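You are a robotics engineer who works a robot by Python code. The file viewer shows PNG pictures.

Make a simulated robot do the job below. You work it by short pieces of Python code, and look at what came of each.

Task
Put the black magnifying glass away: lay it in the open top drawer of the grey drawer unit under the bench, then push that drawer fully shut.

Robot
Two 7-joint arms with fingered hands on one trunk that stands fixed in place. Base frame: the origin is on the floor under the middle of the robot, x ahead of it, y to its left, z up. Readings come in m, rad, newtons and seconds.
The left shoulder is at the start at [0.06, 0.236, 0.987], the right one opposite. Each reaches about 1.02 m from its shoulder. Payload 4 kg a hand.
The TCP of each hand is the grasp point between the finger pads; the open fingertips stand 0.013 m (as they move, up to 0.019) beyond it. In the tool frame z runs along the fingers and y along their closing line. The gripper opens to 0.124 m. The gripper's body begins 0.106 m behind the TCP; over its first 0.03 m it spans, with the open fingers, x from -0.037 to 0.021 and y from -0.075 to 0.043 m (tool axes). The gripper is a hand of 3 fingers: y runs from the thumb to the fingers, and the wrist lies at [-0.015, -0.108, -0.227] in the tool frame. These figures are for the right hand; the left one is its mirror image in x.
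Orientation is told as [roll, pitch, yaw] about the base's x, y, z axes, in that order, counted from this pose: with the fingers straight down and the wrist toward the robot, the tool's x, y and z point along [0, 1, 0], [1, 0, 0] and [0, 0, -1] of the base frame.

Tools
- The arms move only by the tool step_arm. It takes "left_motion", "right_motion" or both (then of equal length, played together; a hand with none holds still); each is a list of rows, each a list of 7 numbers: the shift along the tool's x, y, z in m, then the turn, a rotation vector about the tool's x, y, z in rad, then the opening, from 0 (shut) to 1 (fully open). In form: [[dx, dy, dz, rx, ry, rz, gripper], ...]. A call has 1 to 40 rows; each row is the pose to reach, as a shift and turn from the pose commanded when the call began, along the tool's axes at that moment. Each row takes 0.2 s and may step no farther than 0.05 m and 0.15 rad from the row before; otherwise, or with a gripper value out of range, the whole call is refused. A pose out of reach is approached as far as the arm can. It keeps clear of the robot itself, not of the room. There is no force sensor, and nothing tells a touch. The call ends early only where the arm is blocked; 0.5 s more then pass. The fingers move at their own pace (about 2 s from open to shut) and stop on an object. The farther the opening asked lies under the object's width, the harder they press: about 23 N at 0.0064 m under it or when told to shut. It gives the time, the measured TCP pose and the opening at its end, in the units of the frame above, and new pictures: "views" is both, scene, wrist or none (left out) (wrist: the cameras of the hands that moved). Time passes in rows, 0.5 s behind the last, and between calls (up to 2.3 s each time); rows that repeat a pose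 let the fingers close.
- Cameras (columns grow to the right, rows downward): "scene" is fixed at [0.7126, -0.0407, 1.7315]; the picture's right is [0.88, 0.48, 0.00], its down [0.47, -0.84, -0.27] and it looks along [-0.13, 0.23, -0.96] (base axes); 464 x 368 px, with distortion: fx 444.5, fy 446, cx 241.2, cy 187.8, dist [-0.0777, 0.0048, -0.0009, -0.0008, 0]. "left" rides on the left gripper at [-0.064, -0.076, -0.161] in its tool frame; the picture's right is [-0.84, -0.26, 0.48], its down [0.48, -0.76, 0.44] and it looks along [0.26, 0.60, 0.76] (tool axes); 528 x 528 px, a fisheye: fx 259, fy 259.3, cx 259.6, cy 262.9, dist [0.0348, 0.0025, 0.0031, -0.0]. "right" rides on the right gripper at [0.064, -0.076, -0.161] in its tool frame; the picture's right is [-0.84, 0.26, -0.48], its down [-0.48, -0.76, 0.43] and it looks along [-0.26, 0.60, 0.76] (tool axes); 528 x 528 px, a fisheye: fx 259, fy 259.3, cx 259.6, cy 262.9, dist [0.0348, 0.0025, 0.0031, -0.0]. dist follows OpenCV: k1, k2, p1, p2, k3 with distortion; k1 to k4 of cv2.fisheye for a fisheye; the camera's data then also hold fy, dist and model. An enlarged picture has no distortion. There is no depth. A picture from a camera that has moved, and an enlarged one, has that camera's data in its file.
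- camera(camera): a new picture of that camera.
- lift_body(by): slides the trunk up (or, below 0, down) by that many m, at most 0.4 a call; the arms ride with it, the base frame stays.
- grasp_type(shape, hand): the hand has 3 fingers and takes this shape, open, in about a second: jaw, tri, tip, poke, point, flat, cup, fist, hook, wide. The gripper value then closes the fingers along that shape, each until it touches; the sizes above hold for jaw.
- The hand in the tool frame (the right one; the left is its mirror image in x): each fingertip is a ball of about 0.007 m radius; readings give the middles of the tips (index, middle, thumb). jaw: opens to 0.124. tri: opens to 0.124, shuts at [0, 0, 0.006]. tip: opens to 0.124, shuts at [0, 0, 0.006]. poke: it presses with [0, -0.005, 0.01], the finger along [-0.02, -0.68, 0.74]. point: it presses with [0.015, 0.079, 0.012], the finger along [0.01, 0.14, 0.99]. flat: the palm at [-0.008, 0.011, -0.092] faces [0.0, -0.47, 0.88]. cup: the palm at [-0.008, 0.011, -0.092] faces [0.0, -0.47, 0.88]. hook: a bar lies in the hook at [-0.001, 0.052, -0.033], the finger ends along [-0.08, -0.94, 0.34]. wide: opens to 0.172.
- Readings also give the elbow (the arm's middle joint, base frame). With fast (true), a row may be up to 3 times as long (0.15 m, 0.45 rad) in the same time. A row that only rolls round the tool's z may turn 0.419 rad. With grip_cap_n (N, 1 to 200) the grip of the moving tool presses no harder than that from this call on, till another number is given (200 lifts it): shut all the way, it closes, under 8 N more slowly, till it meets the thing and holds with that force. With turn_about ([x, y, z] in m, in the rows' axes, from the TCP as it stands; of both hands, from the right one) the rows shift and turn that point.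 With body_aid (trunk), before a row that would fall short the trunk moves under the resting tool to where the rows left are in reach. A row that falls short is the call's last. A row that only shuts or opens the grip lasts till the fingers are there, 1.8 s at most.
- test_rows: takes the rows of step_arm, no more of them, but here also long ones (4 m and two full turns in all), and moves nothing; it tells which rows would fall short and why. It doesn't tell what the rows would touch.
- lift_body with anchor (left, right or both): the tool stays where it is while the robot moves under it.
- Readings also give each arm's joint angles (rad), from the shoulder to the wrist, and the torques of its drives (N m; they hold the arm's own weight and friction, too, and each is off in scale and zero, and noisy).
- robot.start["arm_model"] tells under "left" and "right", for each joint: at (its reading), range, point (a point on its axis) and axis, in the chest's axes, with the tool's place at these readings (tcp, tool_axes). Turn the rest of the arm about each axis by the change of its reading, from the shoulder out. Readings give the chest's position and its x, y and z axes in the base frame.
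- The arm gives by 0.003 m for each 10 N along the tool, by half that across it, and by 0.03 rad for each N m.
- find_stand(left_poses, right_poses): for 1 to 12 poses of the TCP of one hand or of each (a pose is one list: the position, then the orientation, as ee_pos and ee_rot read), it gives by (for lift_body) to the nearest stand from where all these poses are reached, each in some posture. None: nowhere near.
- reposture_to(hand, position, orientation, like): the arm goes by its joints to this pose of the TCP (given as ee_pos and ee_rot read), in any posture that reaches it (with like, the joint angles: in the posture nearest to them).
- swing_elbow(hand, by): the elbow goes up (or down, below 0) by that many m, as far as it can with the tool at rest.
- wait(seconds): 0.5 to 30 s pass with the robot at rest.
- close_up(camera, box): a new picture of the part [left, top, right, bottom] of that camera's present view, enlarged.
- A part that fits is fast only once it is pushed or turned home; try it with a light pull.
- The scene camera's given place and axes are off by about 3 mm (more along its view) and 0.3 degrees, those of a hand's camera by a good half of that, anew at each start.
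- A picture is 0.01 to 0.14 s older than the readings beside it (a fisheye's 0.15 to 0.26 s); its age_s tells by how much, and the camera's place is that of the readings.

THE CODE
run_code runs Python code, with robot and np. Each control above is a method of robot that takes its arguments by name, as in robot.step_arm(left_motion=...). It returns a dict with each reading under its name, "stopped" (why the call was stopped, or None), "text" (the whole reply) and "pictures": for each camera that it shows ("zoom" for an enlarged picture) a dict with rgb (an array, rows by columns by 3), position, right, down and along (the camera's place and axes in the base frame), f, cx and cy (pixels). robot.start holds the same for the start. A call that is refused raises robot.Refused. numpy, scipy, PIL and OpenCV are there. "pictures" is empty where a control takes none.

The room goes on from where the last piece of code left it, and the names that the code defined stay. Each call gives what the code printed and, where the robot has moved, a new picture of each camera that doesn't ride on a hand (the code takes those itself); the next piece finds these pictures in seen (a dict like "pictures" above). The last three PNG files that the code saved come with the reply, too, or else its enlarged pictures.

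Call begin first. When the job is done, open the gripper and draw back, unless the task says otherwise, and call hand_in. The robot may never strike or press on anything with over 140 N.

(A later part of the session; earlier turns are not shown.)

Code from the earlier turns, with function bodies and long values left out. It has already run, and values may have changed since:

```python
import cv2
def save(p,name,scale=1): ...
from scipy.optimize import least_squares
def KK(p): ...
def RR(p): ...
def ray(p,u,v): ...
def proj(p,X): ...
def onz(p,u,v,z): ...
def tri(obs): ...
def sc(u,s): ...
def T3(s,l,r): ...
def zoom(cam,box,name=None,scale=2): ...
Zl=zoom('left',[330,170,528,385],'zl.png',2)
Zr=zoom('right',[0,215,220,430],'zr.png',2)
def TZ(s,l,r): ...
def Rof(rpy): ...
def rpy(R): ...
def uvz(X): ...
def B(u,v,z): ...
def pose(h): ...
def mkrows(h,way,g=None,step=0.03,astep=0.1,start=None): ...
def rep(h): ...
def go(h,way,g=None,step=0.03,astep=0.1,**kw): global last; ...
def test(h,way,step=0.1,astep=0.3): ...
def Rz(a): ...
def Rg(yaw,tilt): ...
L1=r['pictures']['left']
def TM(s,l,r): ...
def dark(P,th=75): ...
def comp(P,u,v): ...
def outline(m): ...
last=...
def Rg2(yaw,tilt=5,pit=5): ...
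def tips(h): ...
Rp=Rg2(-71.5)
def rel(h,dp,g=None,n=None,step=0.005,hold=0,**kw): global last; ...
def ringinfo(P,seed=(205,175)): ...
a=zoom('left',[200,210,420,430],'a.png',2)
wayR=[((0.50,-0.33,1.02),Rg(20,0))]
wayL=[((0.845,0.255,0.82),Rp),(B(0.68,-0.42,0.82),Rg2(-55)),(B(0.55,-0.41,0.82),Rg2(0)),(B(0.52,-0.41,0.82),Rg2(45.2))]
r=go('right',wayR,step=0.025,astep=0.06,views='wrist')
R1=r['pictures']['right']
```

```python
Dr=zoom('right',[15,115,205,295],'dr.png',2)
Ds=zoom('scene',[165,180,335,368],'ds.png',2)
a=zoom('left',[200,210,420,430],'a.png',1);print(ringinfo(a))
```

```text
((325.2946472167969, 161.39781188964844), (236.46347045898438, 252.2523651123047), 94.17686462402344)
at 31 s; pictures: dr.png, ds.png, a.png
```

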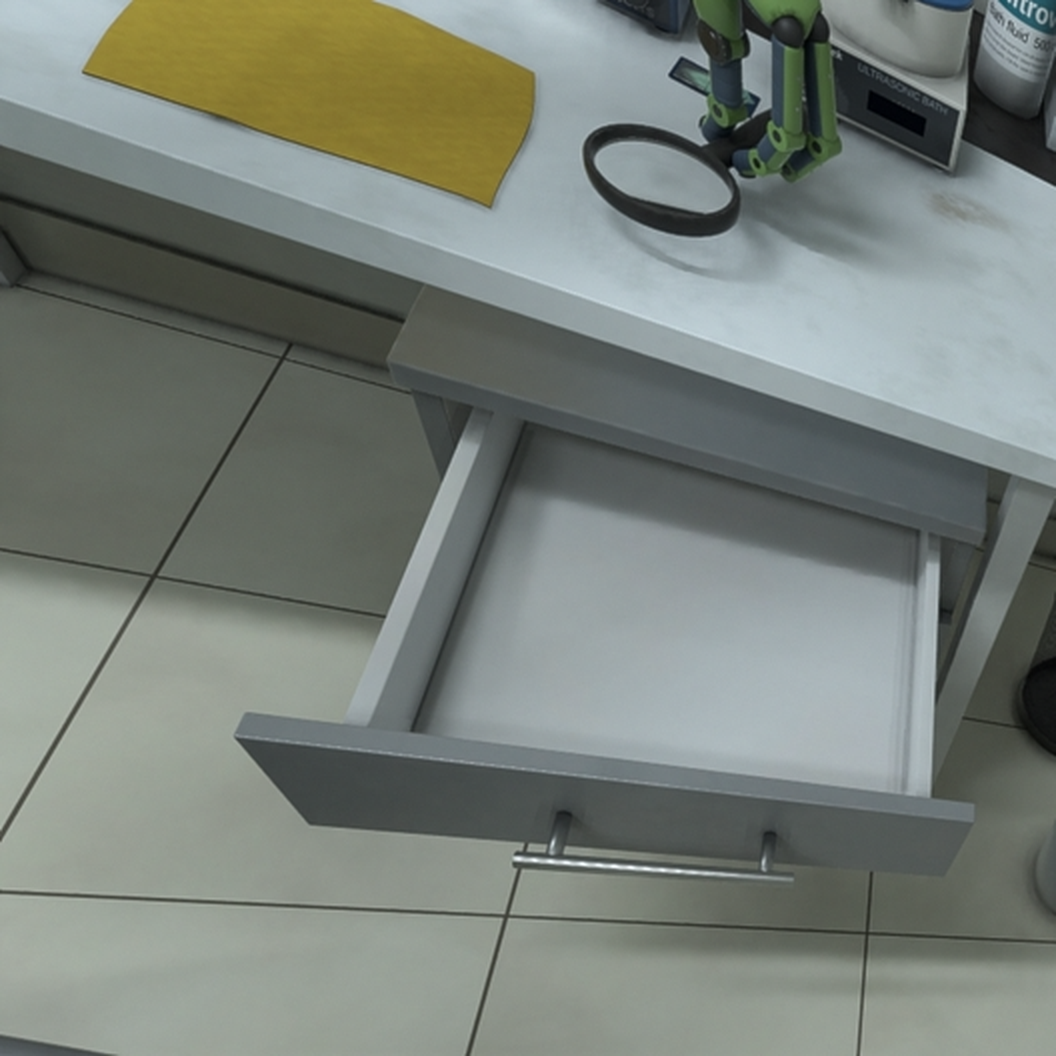

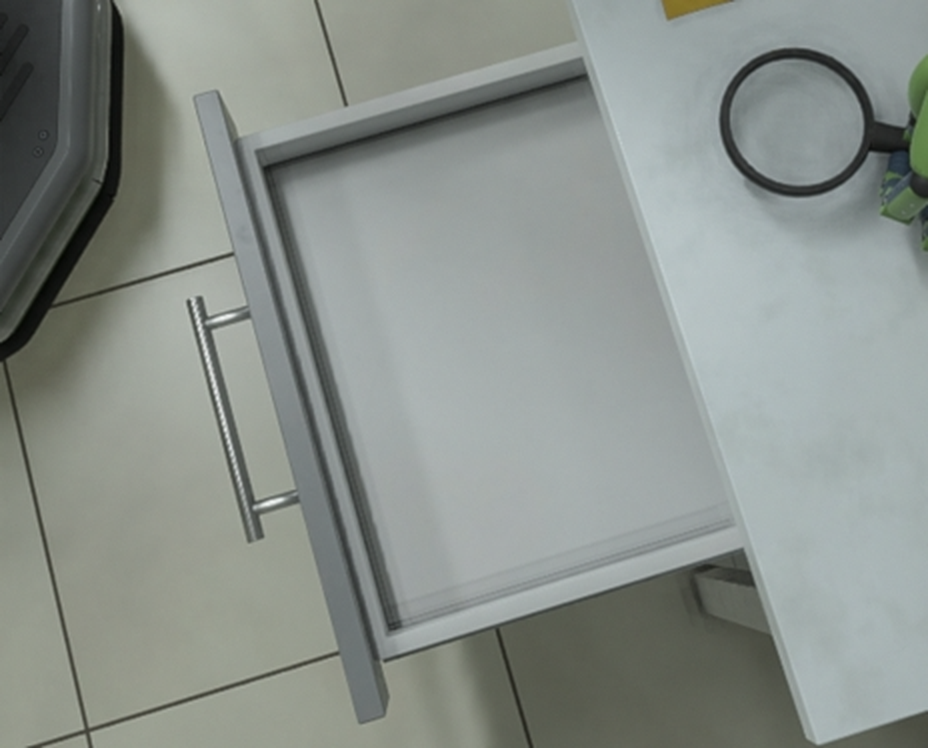

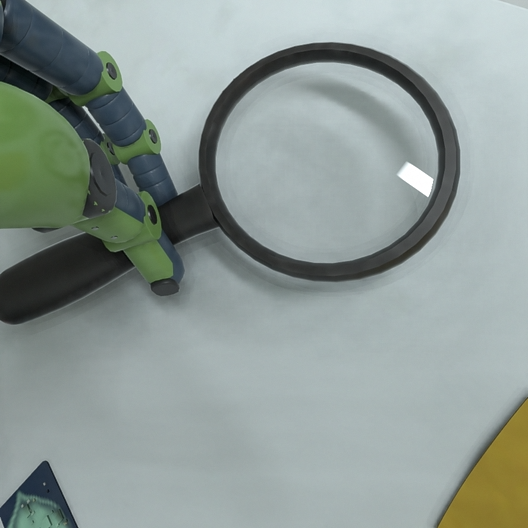

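```python
def TT(*obs):
    X,e=tri([(P,sc(u,s),sc(v,s)) for P,u,v,s in obs]);return uvz(X),e
print('front L top outer',TT((Dr,234,737,2),(Ds,194,97,2),(Zl,675,860,2),(Zr,315,518,2)))
print('front R top outer',TT((Dr,974,822,2),(Ds,360,723,2),(Zl,761,135,2),(Zr,837,279,2)))
print('front L bottom outer',[uvz(onz(Dr,sc(309,2),sc(824,2),z)) for z in (0.46,0.47,0.48)])
print('floor FR',TT((Ds,389,630,2),(Zl,612,282,2)),TT((Ds,389,630,2),(Zl,612,282,2),(L1,685,301,1.7)))
print('bar L',TT((Dr,514,860,2),(Ds,194,298,2),(Zl,770,655,2),(Zr,562,452,2)))
print('bar R',TT((Dr,794,878,2),(Ds,256,540,2),(Zl,795,376,2),(Zr,740,360,2)))
print('cab top L',TT((Dr,387,361,2),(Zr,271,134,2)))
print('cab top R',TT((Dr,986,532,2),(Zr,768,70,2)))
for z in (0.59,0.6,0.61): print(z,uvz(onz(Dr,sc(387,2),sc(361,2),z)),uvz(onz(Dr,sc(986,2),sc(532,2),z)))
r=go('left',wayL[:2],step=0.015,astep=0.04)
a=zoom('left',[200,210,420,430],'a.png',1);print(ringinfo(a))
```

```text
front L top outer (array([ 0.399 , -0.2242,  0.5798]), array([0.0029, 0.0035, 0.002 , 0.0035]))
front R top outer (array([ 0.3988, -0.6377,  0.5764]), array([0.0024, 0.0041, 0.0011, 0.0028]))
front L bottom outer [array([ 0.4006, -0.2192,  0.46  ]), array([ 0.3962, -0.223 ,  0.47  ]), array([ 0.3917, -0.2269,  0.48  ])]
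floor FR (array([ 0.4288, -0.5992,  0.4872]), array([0.0025, 0.0025])) (array([ 0.4289, -0.5994,  0.4842]), array([0.0028, 0.0028, 0.0017]))
bar L (array([ 0.3598, -0.3473,  0.5226]), array([0.0031, 0.0033, 0.002 , 0.0024]))
bar R (array([ 0.3606, -0.5136,  0.5222]), array([0.0019, 0.0045, 0.0008, 0.0032]))
cab top L (array([ 0.7107, -0.215 ,  0.5897]), array([0.0009, 0.0009]))
cab top R (array([ 0.7064, -0.6401,  0.5939]), array([0.0008, 0.0008]))
0.59 [ 0.7106 -0.2142  0.59  ] [ 0.71   -0.6403  0.59  ]
0.6 [ 0.6999 -0.219   0.6   ] [ 0.6993 -0.6378  0.6   ]
0.61 [ 0.6892 -0.2237  0.61  ] [ 0.6887 -0.6354  0.61  ]
left t 33.6 pos [0.7771 0.1878 0.8184] uvz [ 0.6805 -0.4196  0.8184] rot [0.092, 0.087, -0.955] w 0.013 stopped None
  q [-0.038, 0.845, -0.052, 1.285, 0.188, 0.642, -1.176] tau [-9.25, -25.92, 5.1, -7.46, 0.52, -0.3, 0.13] elbow [0.3831, 0.3062, 1.2108]
((325.91546630859375, 159.79872131347656), (236.9871368408203, 265.6408386230469), 95.3392333984375)
at 34 s; pictures: scene, a.png
```

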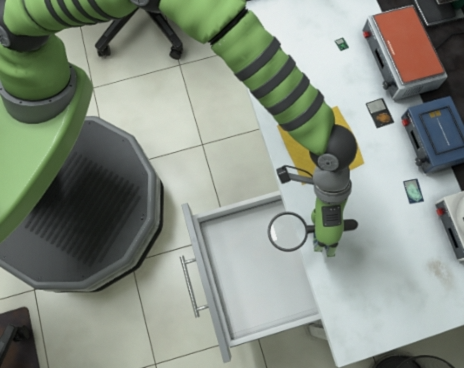

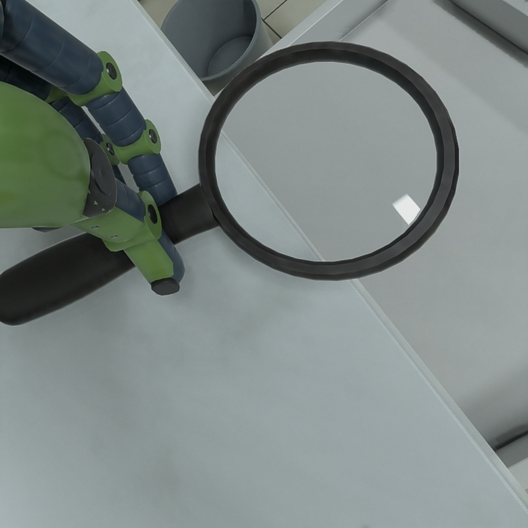

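```python
r=go('left',[(B(0.56,-0.41,0.815),Rg2(-5)),(B(0.525,-0.41,0.80),Rg2(45.2))],step=0.015,astep=0.05)
a=zoom('left',[200,210,420,430],'a.png',1)
L2=robot.camera(camera='left')['pictures']['left'];save(L2,'l2.png',1.7)
print(robot.find_stand(left_poses=[[*map(float,B(0.53,-0.41,z)),*map(float,rpy(Rg2(45.2)))] for z in (0.48,0.6)])['text'])
```

```text
left t 41.3 pos [0.6621 0.0831 0.7994] uvz [ 0.5252 -0.4116  0.7994] rot [0.09, 0.089, 0.796] w 0.0131 stopped None
  q [-1.129, 1.374, -1.295, 1.623, 0.565, 0.738, 0.724] tau [-7.77, -22.36, -7.72, -4.38, -0.36, -0.57, 0.18] elbow [0.2643, -0.06, 1.1663]
by: -0.1
at 41 s; pictures: scene, a.png, l2.png
```

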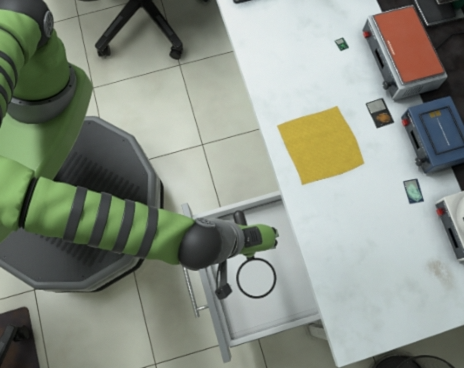

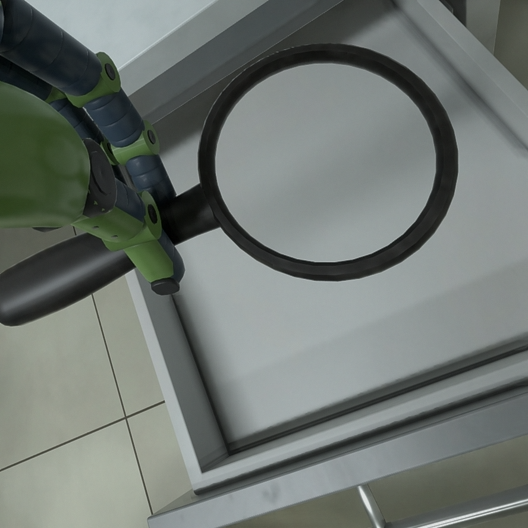

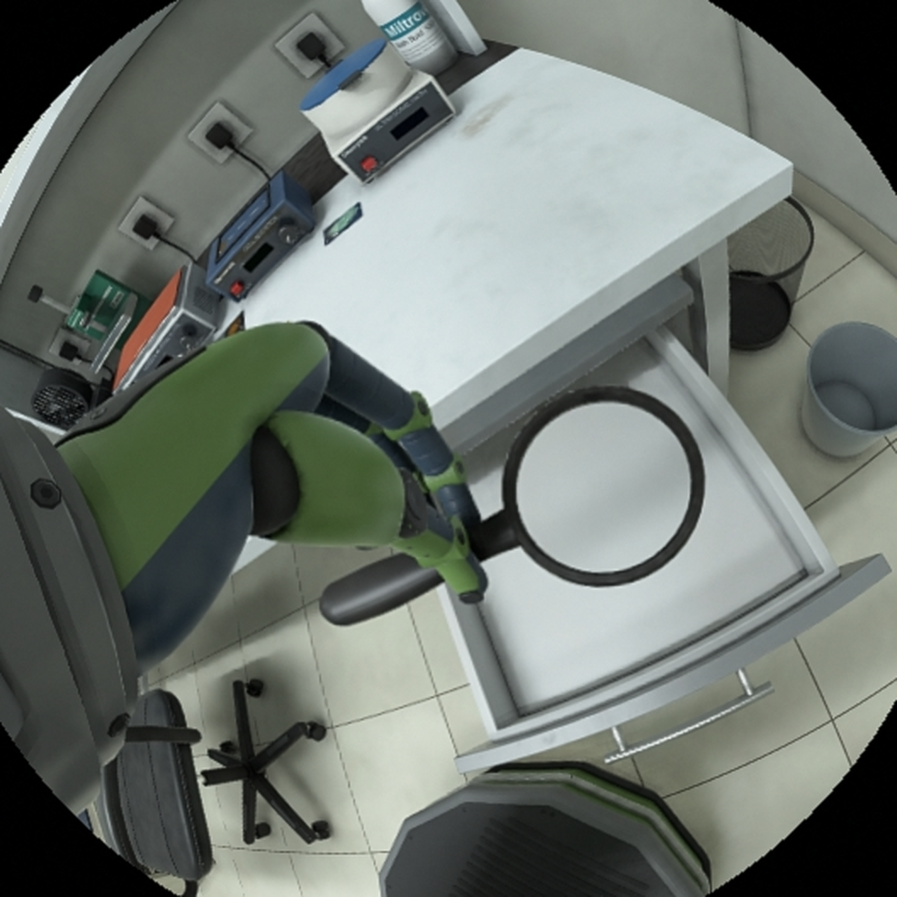

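```python
A1=a
print('floor FL',TT((A1,227,447,1),(Ds,268,170,2),(Dr,0,0,2)) if False else TT((A1,227,447,1),(Ds,268,170,2)))
print('floor FL',TT((A1,227,447,1),(Zr,440,421,2)))
last=robot.lift_body(by=-0.09);rep('left')
last=robot.lift_body(by=-0.09);rep('left');rep('right')
L3=robot.camera(camera='left')['pictures']['left'];save(L3,'l3.png',1.7)
R3=robot.camera(camera='right')['pictures']['right'];save(R3,'r3.png',1.7)
test('left',[(B(0.53,-0.41,0.485),Rg2(45.2))],step=0.02)
```

```text
floor FL (array([ 0.4304, -0.2704,  0.4891]), array([0.0014, 0.0014]))
floor FL (array([ 0.4339, -0.2617,  0.4759]), array([0.0038, 0.0038]))
left t 43.1 pos [0.6626 0.0836 0.7118] uvz [ 0.5259 -0.4116  0.7118] rot [0.09, 0.089, 0.796] w 0.013 stopped None
  q [-1.131, 1.377, -1.302, 1.623, 0.574, 0.74, 0.719] tau [-6.95, -22.23, -7.32, -4.38, -0.17, -0.69, 0.21] elbow [0.2587, -0.0617, 1.0722]
left t 44.9 pos [0.6625 0.0842 0.6195] uvz [ 0.5263 -0.4111  0.6195] rot [0.09, 0.089, 0.796] w 0.0 stopped None
  q [-1.131, 1.374, -1.299, 1.623, 0.571, 0.738, 0.719] tau [-6.89, -21.81, -6.96, -4.17, -0.15, -0.61, 0.16] elbow [0.2593, -0.0569, 0.9866]
right t 44.9 pos [ 0.501  -0.3296  0.8405] uvz [ 0.1187 -0.5878  0.8405] rot [0.004, -0.003, 0.349] w 0.1237 stopped None
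  q [0.113, -0.131, -0.019, 2.089, -0.009, 0.574, -0.585] tau [-2.52, -6.17, 3.99, -7.22, 0.4, -0.88, -0.03] elbow [0.0465, -0.3709, 1.1831]
every row is in reach
left fingertips at the last pose, as now bent (base frame): [[0.669, 0.082, 0.481], [0.661, 0.099, 0.479], [0.662, 0.089, 0.479]]
at 46 s; pictures: scene, l3.png, r3.png
```

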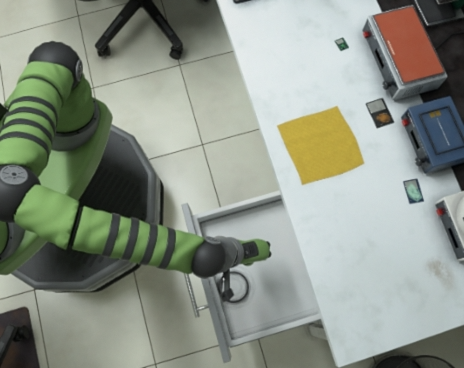

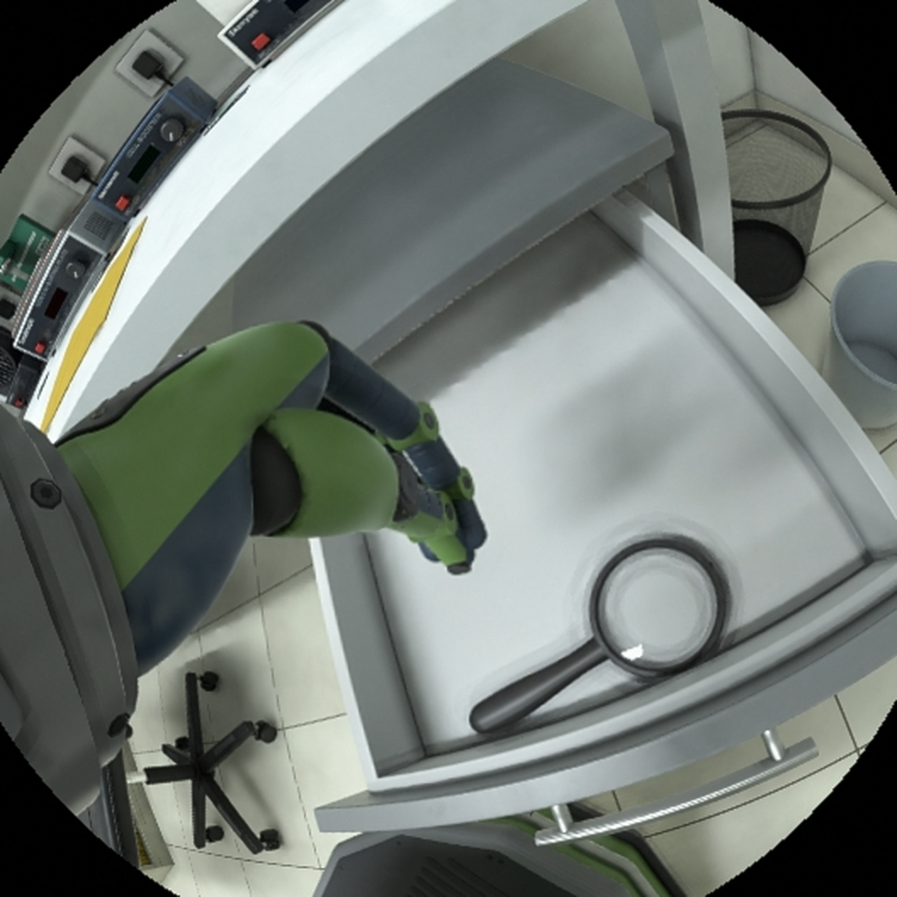

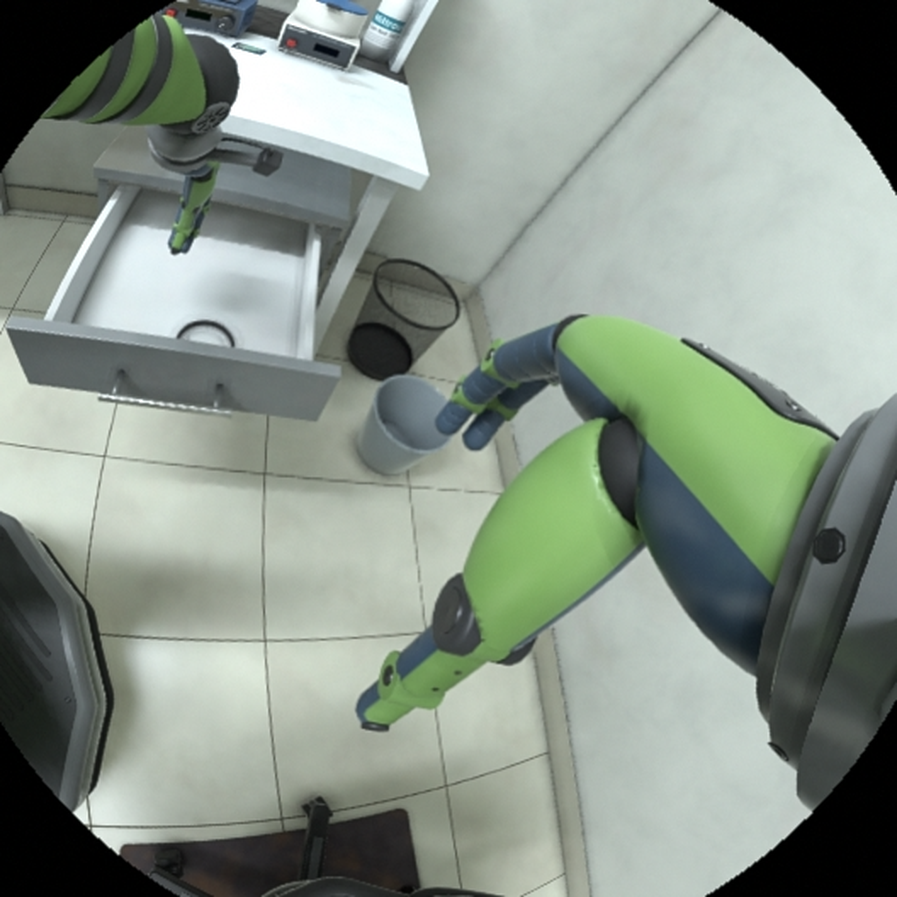

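```python
a=zoom('left',[255,295,450,465],'a.png',2)
b=zoom('scene',[190,215,290,325],'b.png',2)
c=zoom('right',[20,130,200,250],'c.png',2)
```

```text
at 49 s; pictures: a.png, b.png, c.png
```

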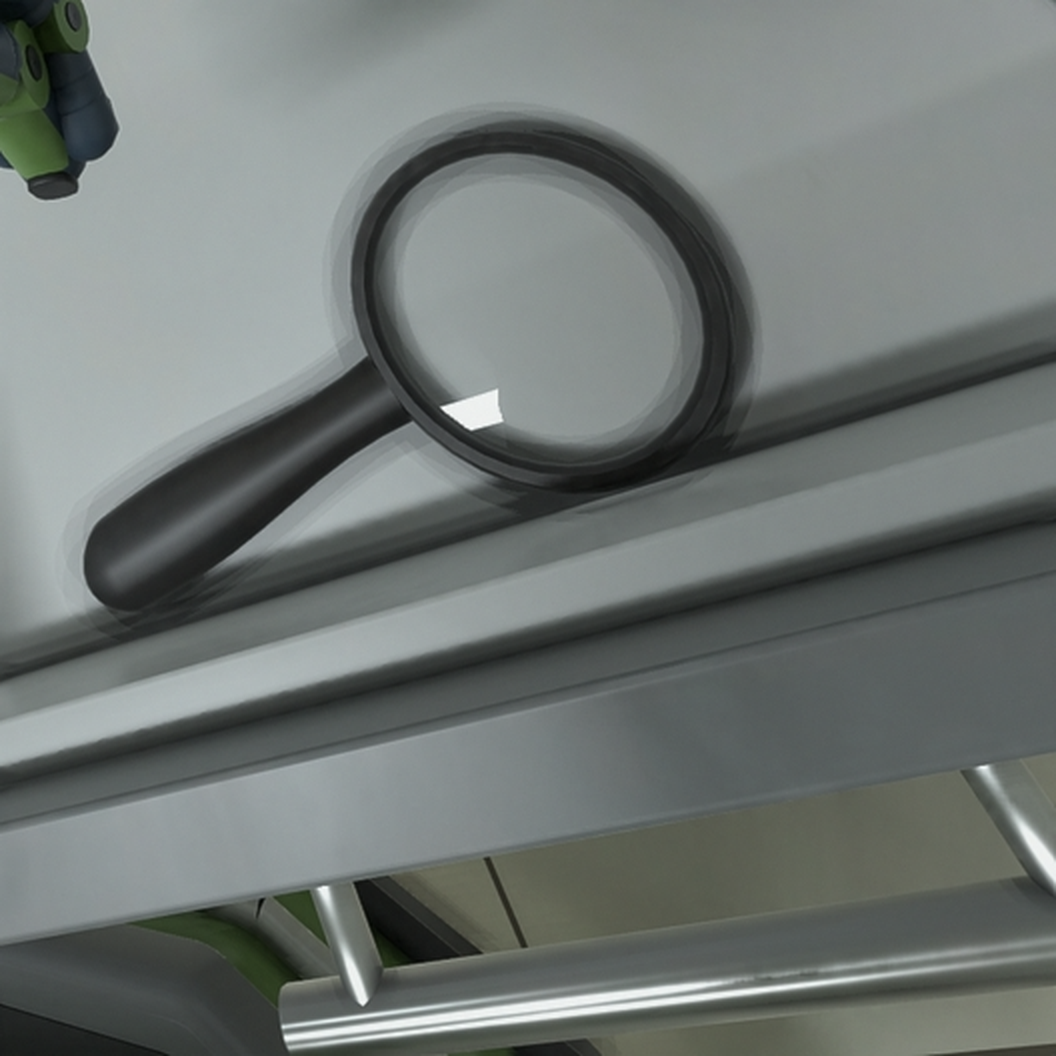

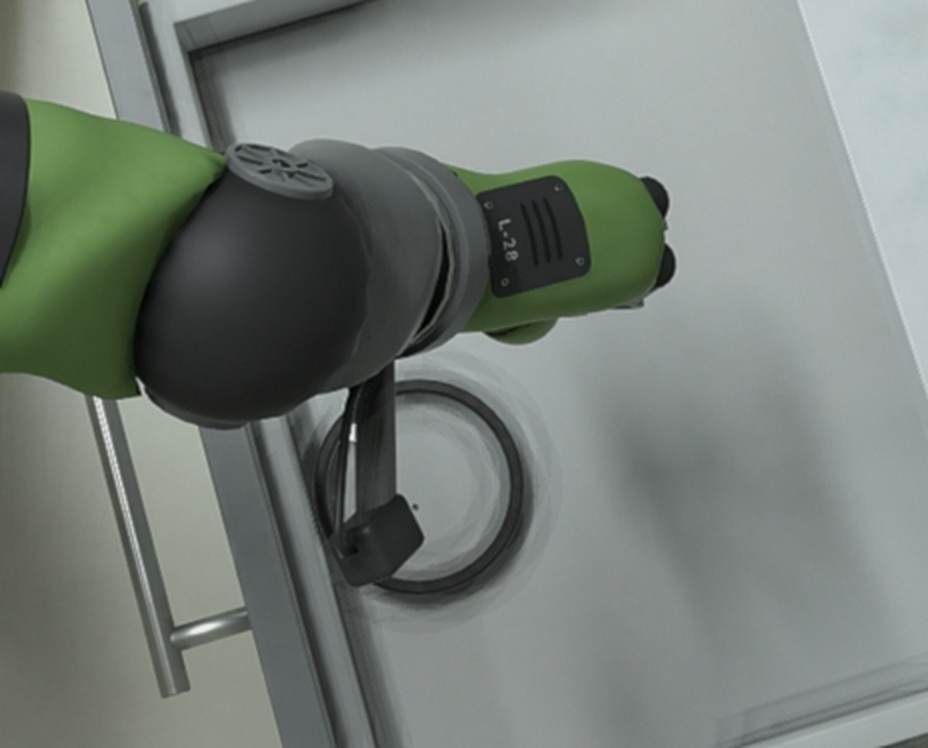

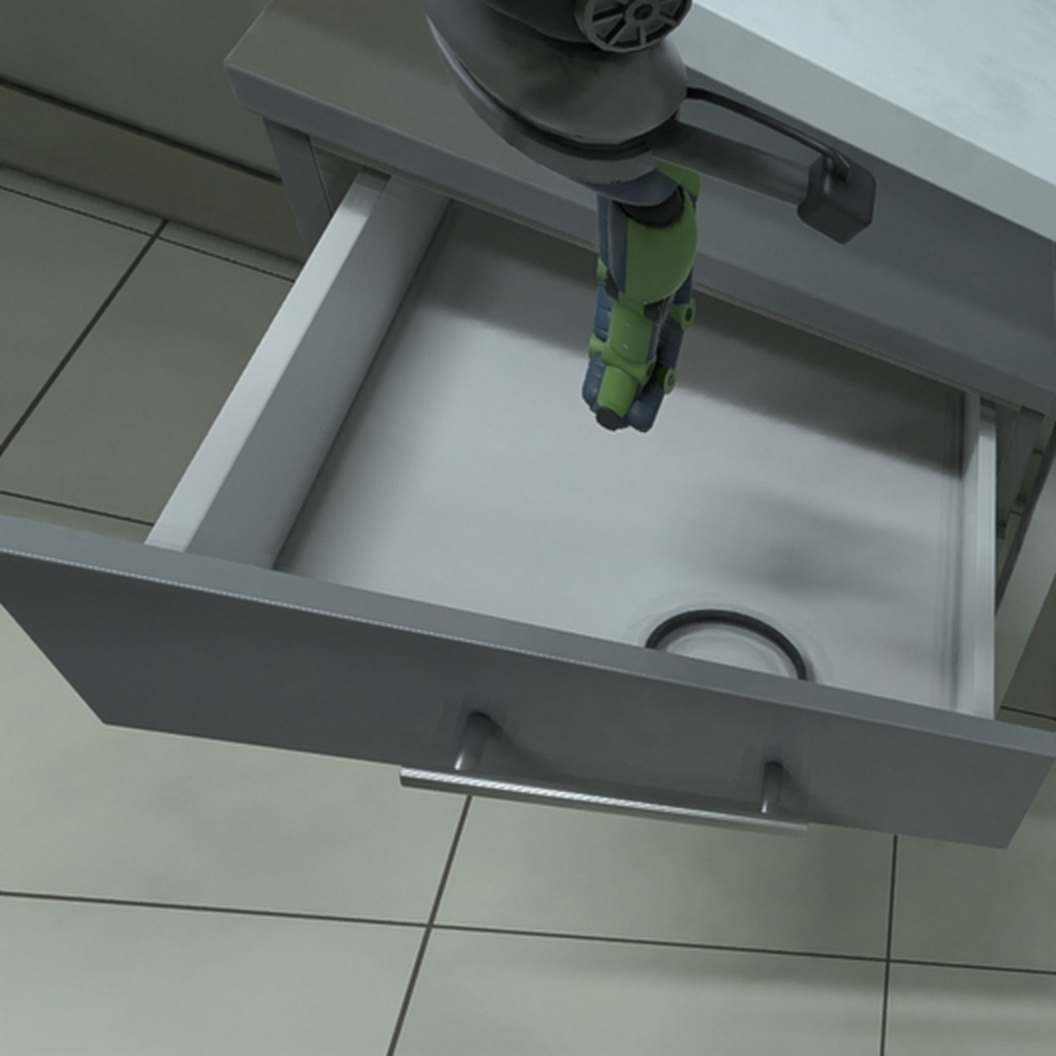

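```python
A2=a;B2=b;C2=c
def ringpts(P,pts,z,s=2): return np.array([uvz(onz(P,sc(u,s),sc(v,s),z)) for u,v in pts])
def circ(X):
    return least_squares(lambda p:np.hypot(X[:,0]-p[0],X[:,1]-p[1])-p[2],[X[:,0].mean(),X[:,1].mean(),.04]).x
pa=[(352,265),(385,178),(440,138),(510,124),(600,148),(680,212),(725,295),(730,360),(690,445),(620,485),(560,489),(470,455),(400,395)]
pb=[(420,379),(480,399),(515,440),(525,490),(510,545),(470,582),(420,594),(385,590),(318,470),(330,430)]
for z in (0.486,0.492,0.498):
    print(z,circ(ringpts(A2,pa,z)),circ(ringpts(B2,pb,z)),'handle',ringpts(A2,[(392,388),(300,445),(125,568)],z)[:,:2].ravel())
print('wall foot',ringpts(A2,[(0,680),(500,530),(1050,362)],0.485))
print('wall top inner',ringpts(A2,[(0,722),(500,578),(1050,422)],0.553))
print('floor FL',TT((L3,427,755,1.7),(B2,190,53,2),(A1,227,447,1)))
print('floor FR',TT((L3,870,556,1.7),(Ds,389,630,2),(Zl,612,282,2)))
print('box FL inner top',TT((L3,378,777,1.7),(B2,174,23,2),(A1,202,472,1)))
print('cab top L',TT((C2,223,63,2),(Dr,387,361,2),(Zr,271,134,2)))
print('cab top R',TT((L3,669,131,1.7),(Dr,986,532,2),(Zr,768,70,2)))
```

```text
0.486 [ 0.4734 -0.4653  0.0442] [ 0.4708 -0.4667  0.0428] handle [ 0.4639 -0.4222  0.4588 -0.391   0.445  -0.3248]
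0.492 [ 0.4732 -0.4658  0.0433] [ 0.4708 -0.467   0.0426] handle [ 0.4639 -0.4236  0.4589 -0.393   0.4453 -0.3282]
0.498 [ 0.473  -0.4663  0.0424] [ 0.4708 -0.4674  0.0424] handle [ 0.4639 -0.4249  0.459  -0.395   0.4457 -0.3315]
wall foot [[ 0.4282 -0.2701  0.485 ]
 [ 0.4271 -0.4311  0.485 ]
 [ 0.4267 -0.551   0.485 ]]
wall top inner [[ 0.4289 -0.3178  0.553 ]
 [ 0.4285 -0.4403  0.553 ]
 [ 0.428  -0.5312  0.553 ]]
floor FL (array([ 0.4302, -0.2683,  0.4882]), array([0.0021, 0.0033, 0.002 ]))
floor FR (array([ 0.4299, -0.5987,  0.4869]), array([0.0024, 0.0036, 0.0017]))
box FL inner top (array([ 0.4273, -0.2673,  0.5456]), array([0.003 , 0.0014, 0.0024]))
cab top L (array([ 0.7068, -0.2175,  0.5956]), array([0.0011, 0.0019, 0.001 ]))
cab top R (array([ 0.7033, -0.6407,  0.5958]), array([0.0037, 0.002 , 0.0022]))
at 49 s; pictures: none, as the robot has not moved
```

```python
Rr=Rg2(-57,tilt=-8,pit=0)
way=[(B(0.50,-0.43,0.64),Rg2(20)),(B(0.475,-0.4665,0.63),Rr)]
test('left',way+[(B(0.472,-0.4665,0.495),Rr)])
r=go('left',way,step=0.02,astep=0.08)
rel('left',[0,0,0],g=0.85,hold=2)
print(last['left_fingertips'],[uvz(t) for t in tips('left')])
L4=robot.camera(camera='left')['pictures']['left'];save(L4,'l4.png',1.7)
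c=zoom('right',[20,60,220,260],'c.png',2)
```

```text
every row is in reach
left fingertips at the last pose, as now bent (base frame): [[0.657, 0.001, 0.493], [0.674, 0.005, 0.488], [0.664, 0.007, 0.489]]
left t 56.3 pos [0.6655 0.0088 0.6314] uvz [ 0.4749 -0.4664  0.6314] rot [-0.133, -0.006, -0.99] w 0.0 stopped None
  q [-0.115, 0.801, 0.127, 1.592, 0.271, 0.469, -1.025] tau [-8.36, -23.16, 6.51, -6.17, 0.52, -0.2, 0.09] elbow [0.3697, 0.2821, 1.0552]
left t 58.3 pos [0.6655 0.0087 0.6313] uvz [ 0.4748 -0.4664  0.6313] rot [-0.135, -0.006, -0.99] w 0.1054 stopped None
  q [-0.115, 0.801, 0.127, 1.592, 0.271, 0.469, -1.025] tau [-8.93, -23.68, 6.26, -5.98, 0.44, -0.28, 0.15] elbow [0.3697, 0.2821, 1.0552]
[[-0.0081, 0.0603, 0.0043], [0.0089, 0.0591, 0.0051], [0.0002, -0.0613, 0.0041]] [array([ 0.4539, -0.5236,  0.6285]), array([ 0.4705, -0.526 ,  0.6254]), array([ 0.4871, -0.4064,  0.6268])]
at 58 s; pictures: scene, l4.png, c.png
```

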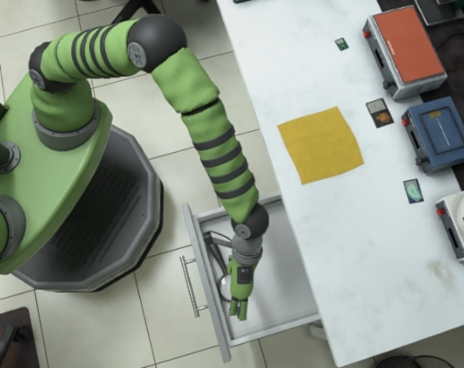

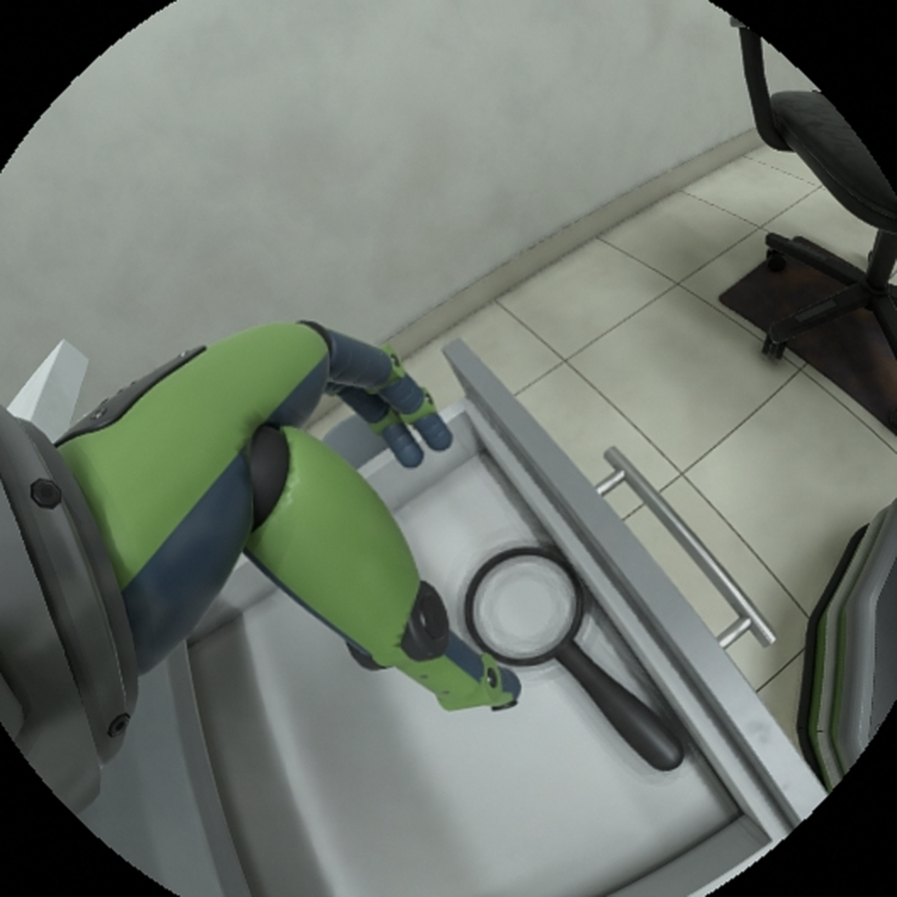

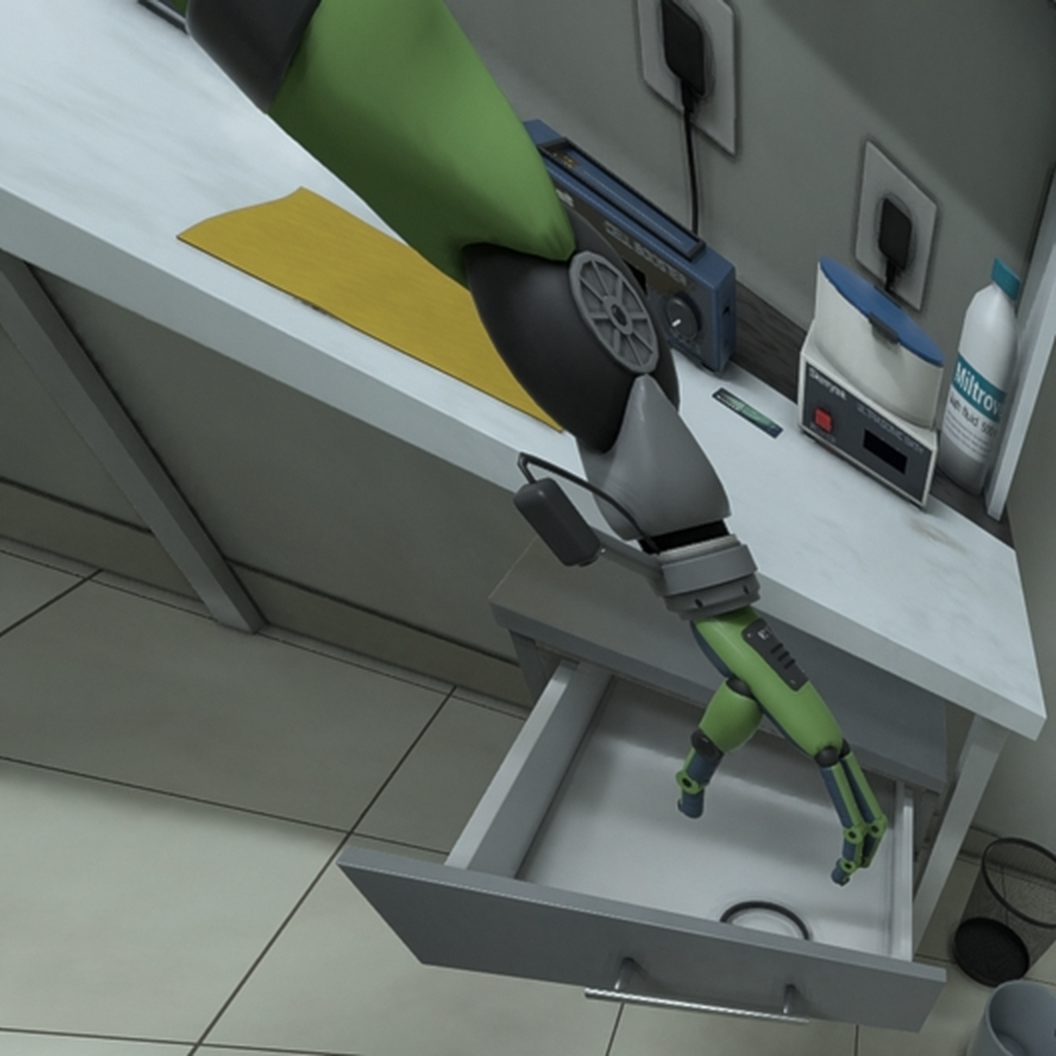

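```python
test('left',[(B(0.473,-0.4665,0.495),Rr)],step=0.02)
r=go('left',[(B(0.474,-0.4665,0.53),Rr)],step=0.012)
print([uvz(t) for t in tips('left')])
a=zoom('left',[200,210,420,430],'a.png',2)
b=zoom('scene',[190,200,310,335],'b.png',2)
```

```text
every row is in reach
left fingertips at the last pose, as now bent (base frame): [[0.689, -0.048, 0.49], [0.702, -0.038, 0.488], [0.63, 0.058, 0.49]]
left t 60.6 pos [0.6644 0.0076 0.53  ] uvz [ 0.4732 -0.4664  0.53  ] rot [-0.138, -0.001, -0.996] w 0.1054 stopped None
  q [-0.016, 0.97, 0.19, 1.585, 0.255, 0.333, -1.124] tau [-8.8, -24.6, 7.1, -4.99, 0.32, -0.29, 0.1] elbow [0.4091, 0.2894, 0.9921]
[array([ 0.452 , -0.5235,  0.5269]), array([ 0.4686, -0.5259,  0.5238]), array([ 0.4859, -0.4064,  0.5259])]
at 61 s; pictures: scene, a.png, b.png
```

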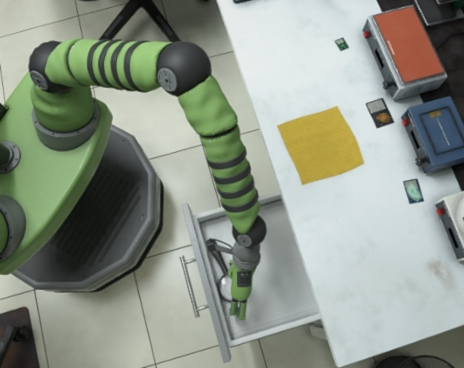

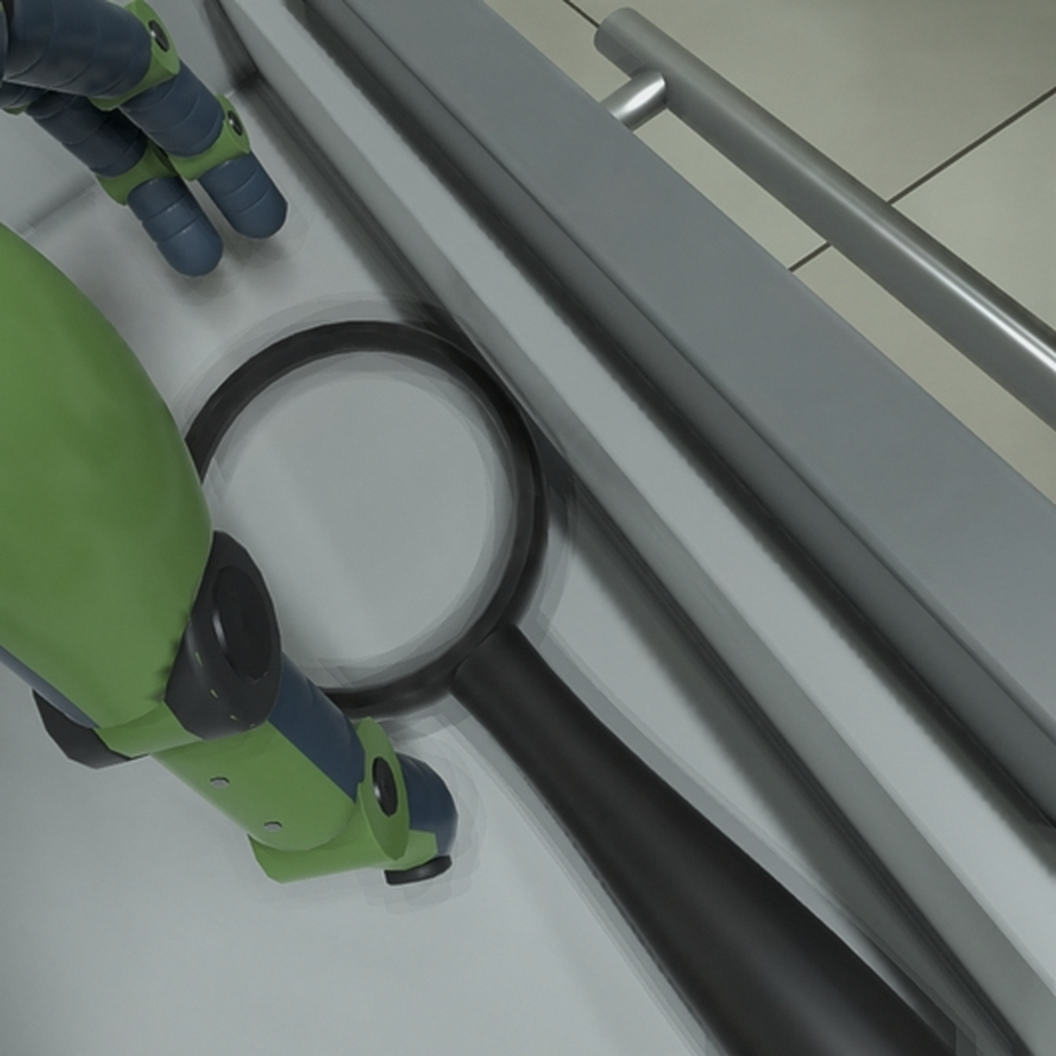

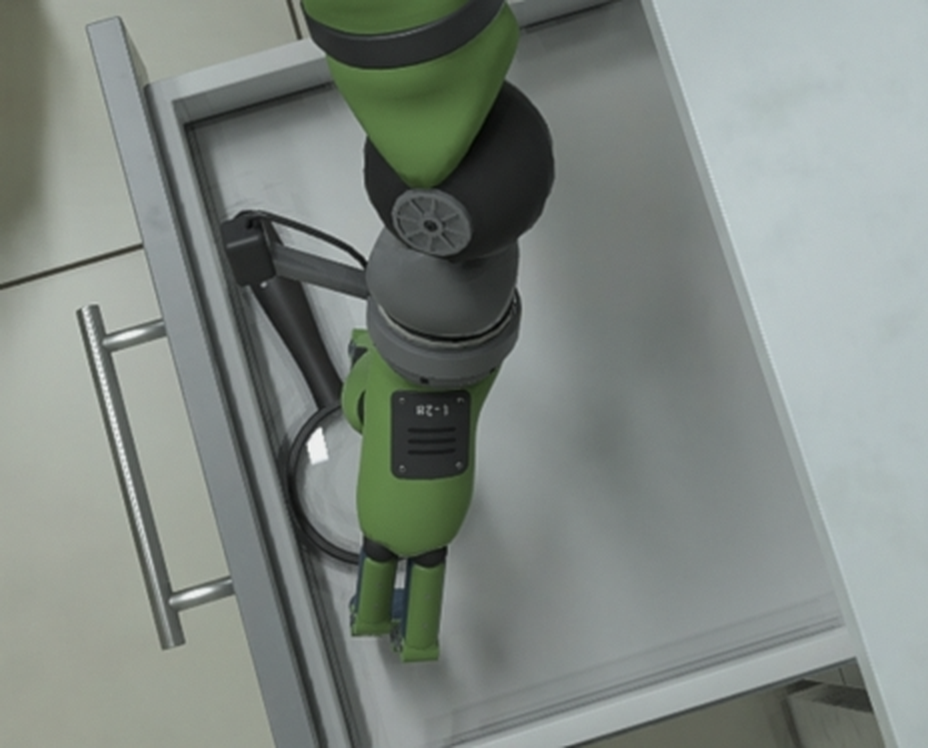

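```python
pa2=[(186,436),(230,377),(290,335),(360,320),(430,335),(490,375),(530,432),(548,510),(535,585),(440,700),(400,715)]
for z in (0.488,0.492,0.496,0.5): print(z,circ(ringpts(a,pa2,z)))
Rr=Rg2(-57,tilt=-5,pit=0)
r=go('left',[(B(0.473,-0.4665,0.505),Rr)],step=0.005,astep=0.02)
print([uvz(t) for t in tips('left')],last['left_fingertips'])
a=zoom('left',[200,210,420,430],'a.png',2)
```

```text
0.488 [ 0.4742 -0.4691  0.0446]
0.492 [ 0.4737 -0.4674  0.0438]
0.496 [ 0.4733 -0.4658  0.0429]
0.5 [ 0.4728 -0.4641  0.0421]
left t 62.2 pos [0.6644 0.0078 0.5041] uvz [ 0.4734 -0.4663  0.5041] rot [-0.097, 0.002, -0.996] w 0.1052 stopped None
  q [-0.016, 1.005, 0.185, 1.599, 0.237, 0.258, -1.141] tau [-8.78, -24.69, 7.02, -4.35, 0.16, -0.32, 0.08] elbow [0.4172, 0.286, 0.9815]
[array([ 0.4522, -0.5234,  0.5005]), array([ 0.4689, -0.5258,  0.498 ]), array([ 0.4862, -0.4063,  0.5001])] [[-0.0081, 0.0603, 0.0043], [0.0089, 0.0591, 0.0051], [0.0002, -0.0613, 0.0041]]
at 62 s; pictures: scene, a.png
```

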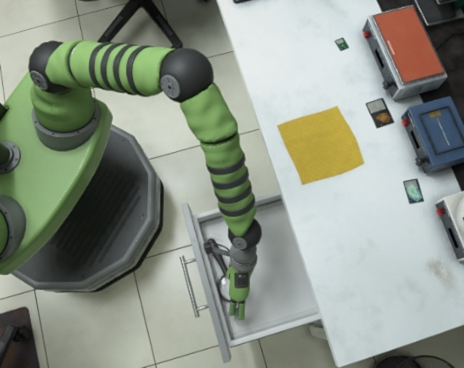

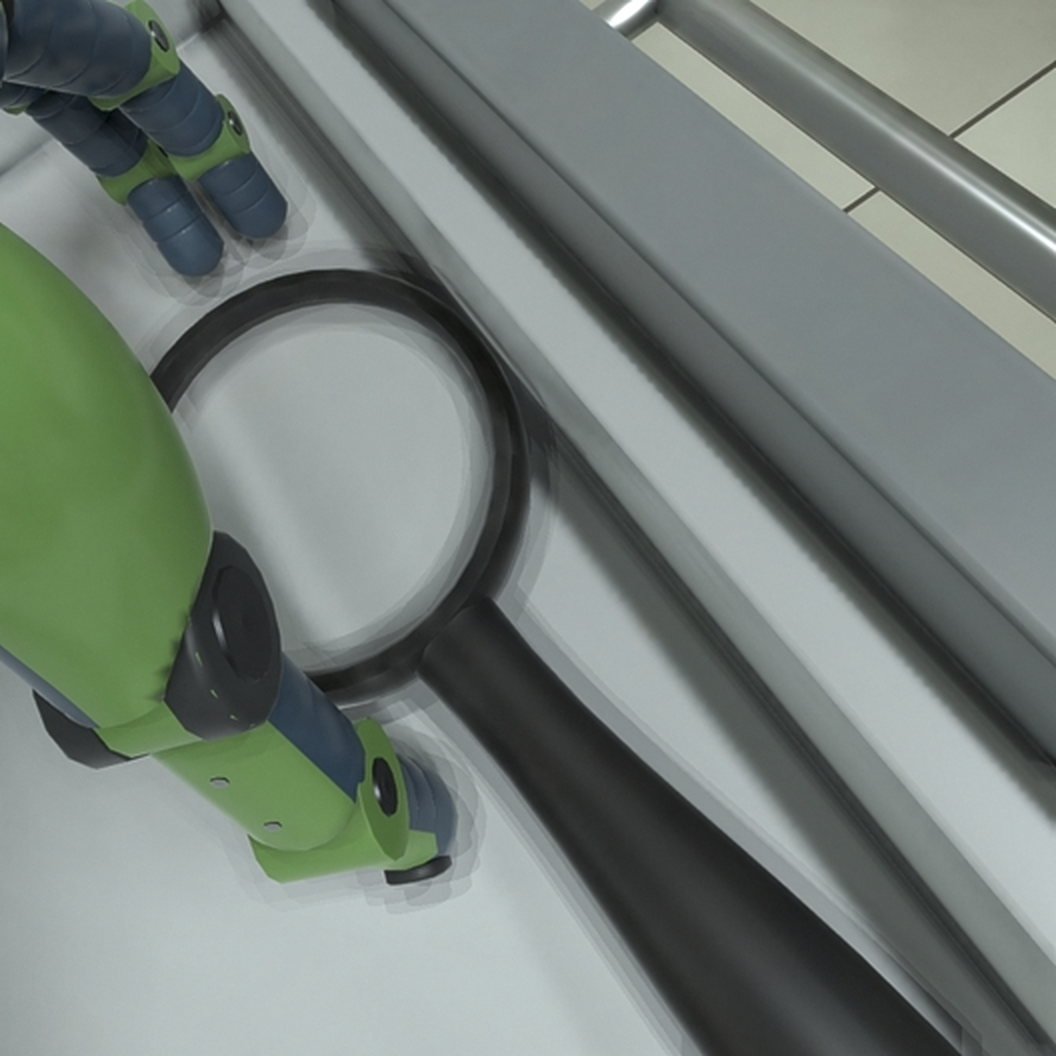

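```python
f0=np.array(last['left_fingertips']);tau0=last['left_joint torques'][1]
for i in range(8):
    rel('left',[0,0,-0.0015],hold=1)
    df=np.abs(np.array(last['left_fingertips'])-f0).max()
    print('   tips z',tips('left')[:,2],'df',df)
    if df>0.0004 or last['left_joint torques'][1]>tau0+1.8: break
a=zoom('left',[200,210,420,430],'a.png',2)
```

```text
left t 62.7 pos [0.6644 0.0076 0.5025] uvz [ 0.4732 -0.4664  0.5025] rot [-0.093, 0.0, -0.994] w 0.1052 stopped None
  q [-0.012, 1.005, 0.188, 1.602, 0.237, 0.251, -1.145] tau [-8.86, -22.81, 6.69, -3.44, 0.14, -0.08, 0.11] elbow [0.4153, 0.288, 0.9805]
   tips z [0.499  0.4966 0.4984] df 0.0
at 63 s; pictures: scene, a.png
```

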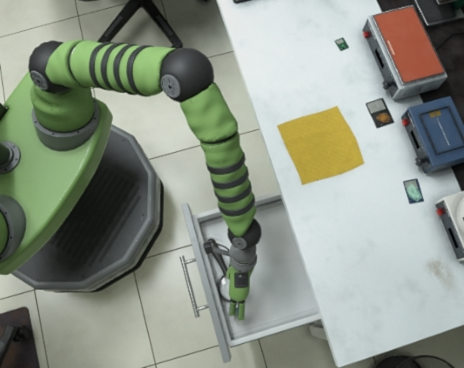

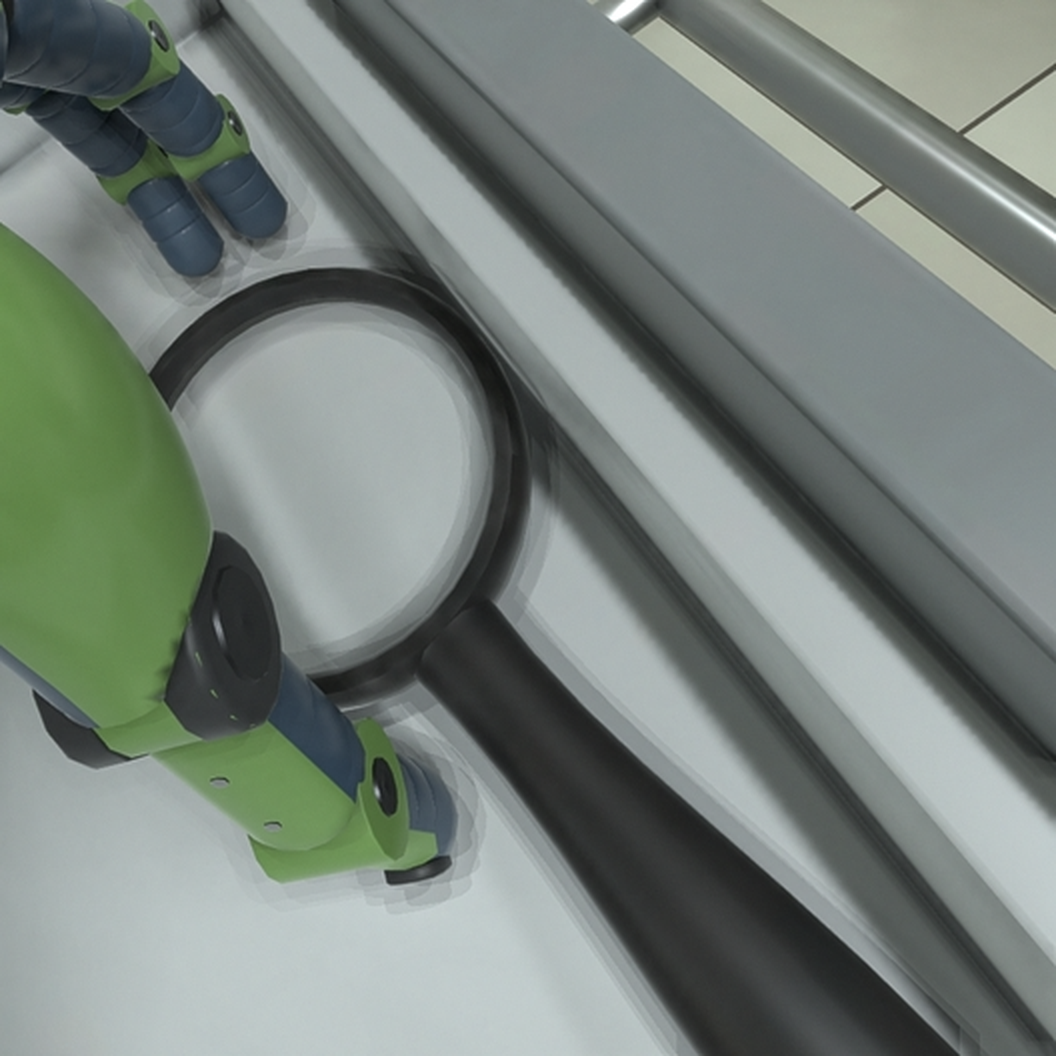

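```python
rel('left',[0,0,-0.0012],hold=1)
print('   tips z',tips('left')[:,2],last['left_fingertips'])
```

```text
left t 63.4 pos [0.6646 0.0073 0.5039] uvz [ 0.4732 -0.4668  0.5039] rot [-0.094, -0.007, -0.992] w 0.1046 stopped None
  q [-0.007, 1.009, 0.195, 1.602, 0.237, 0.246, -1.148] tau [-8.62, -21.35, 6.28, -2.87, 0.11, -0.09, 0.11] elbow [0.4193, 0.2887, 0.9787]
   tips z [0.5008 0.4996 0.4994] [[-0.0081, 0.0603, 0.0043], [0.0087, 0.0582, 0.0039], [0.0002, -0.0613, 0.0041]]
at 63 s; pictures: scene
```

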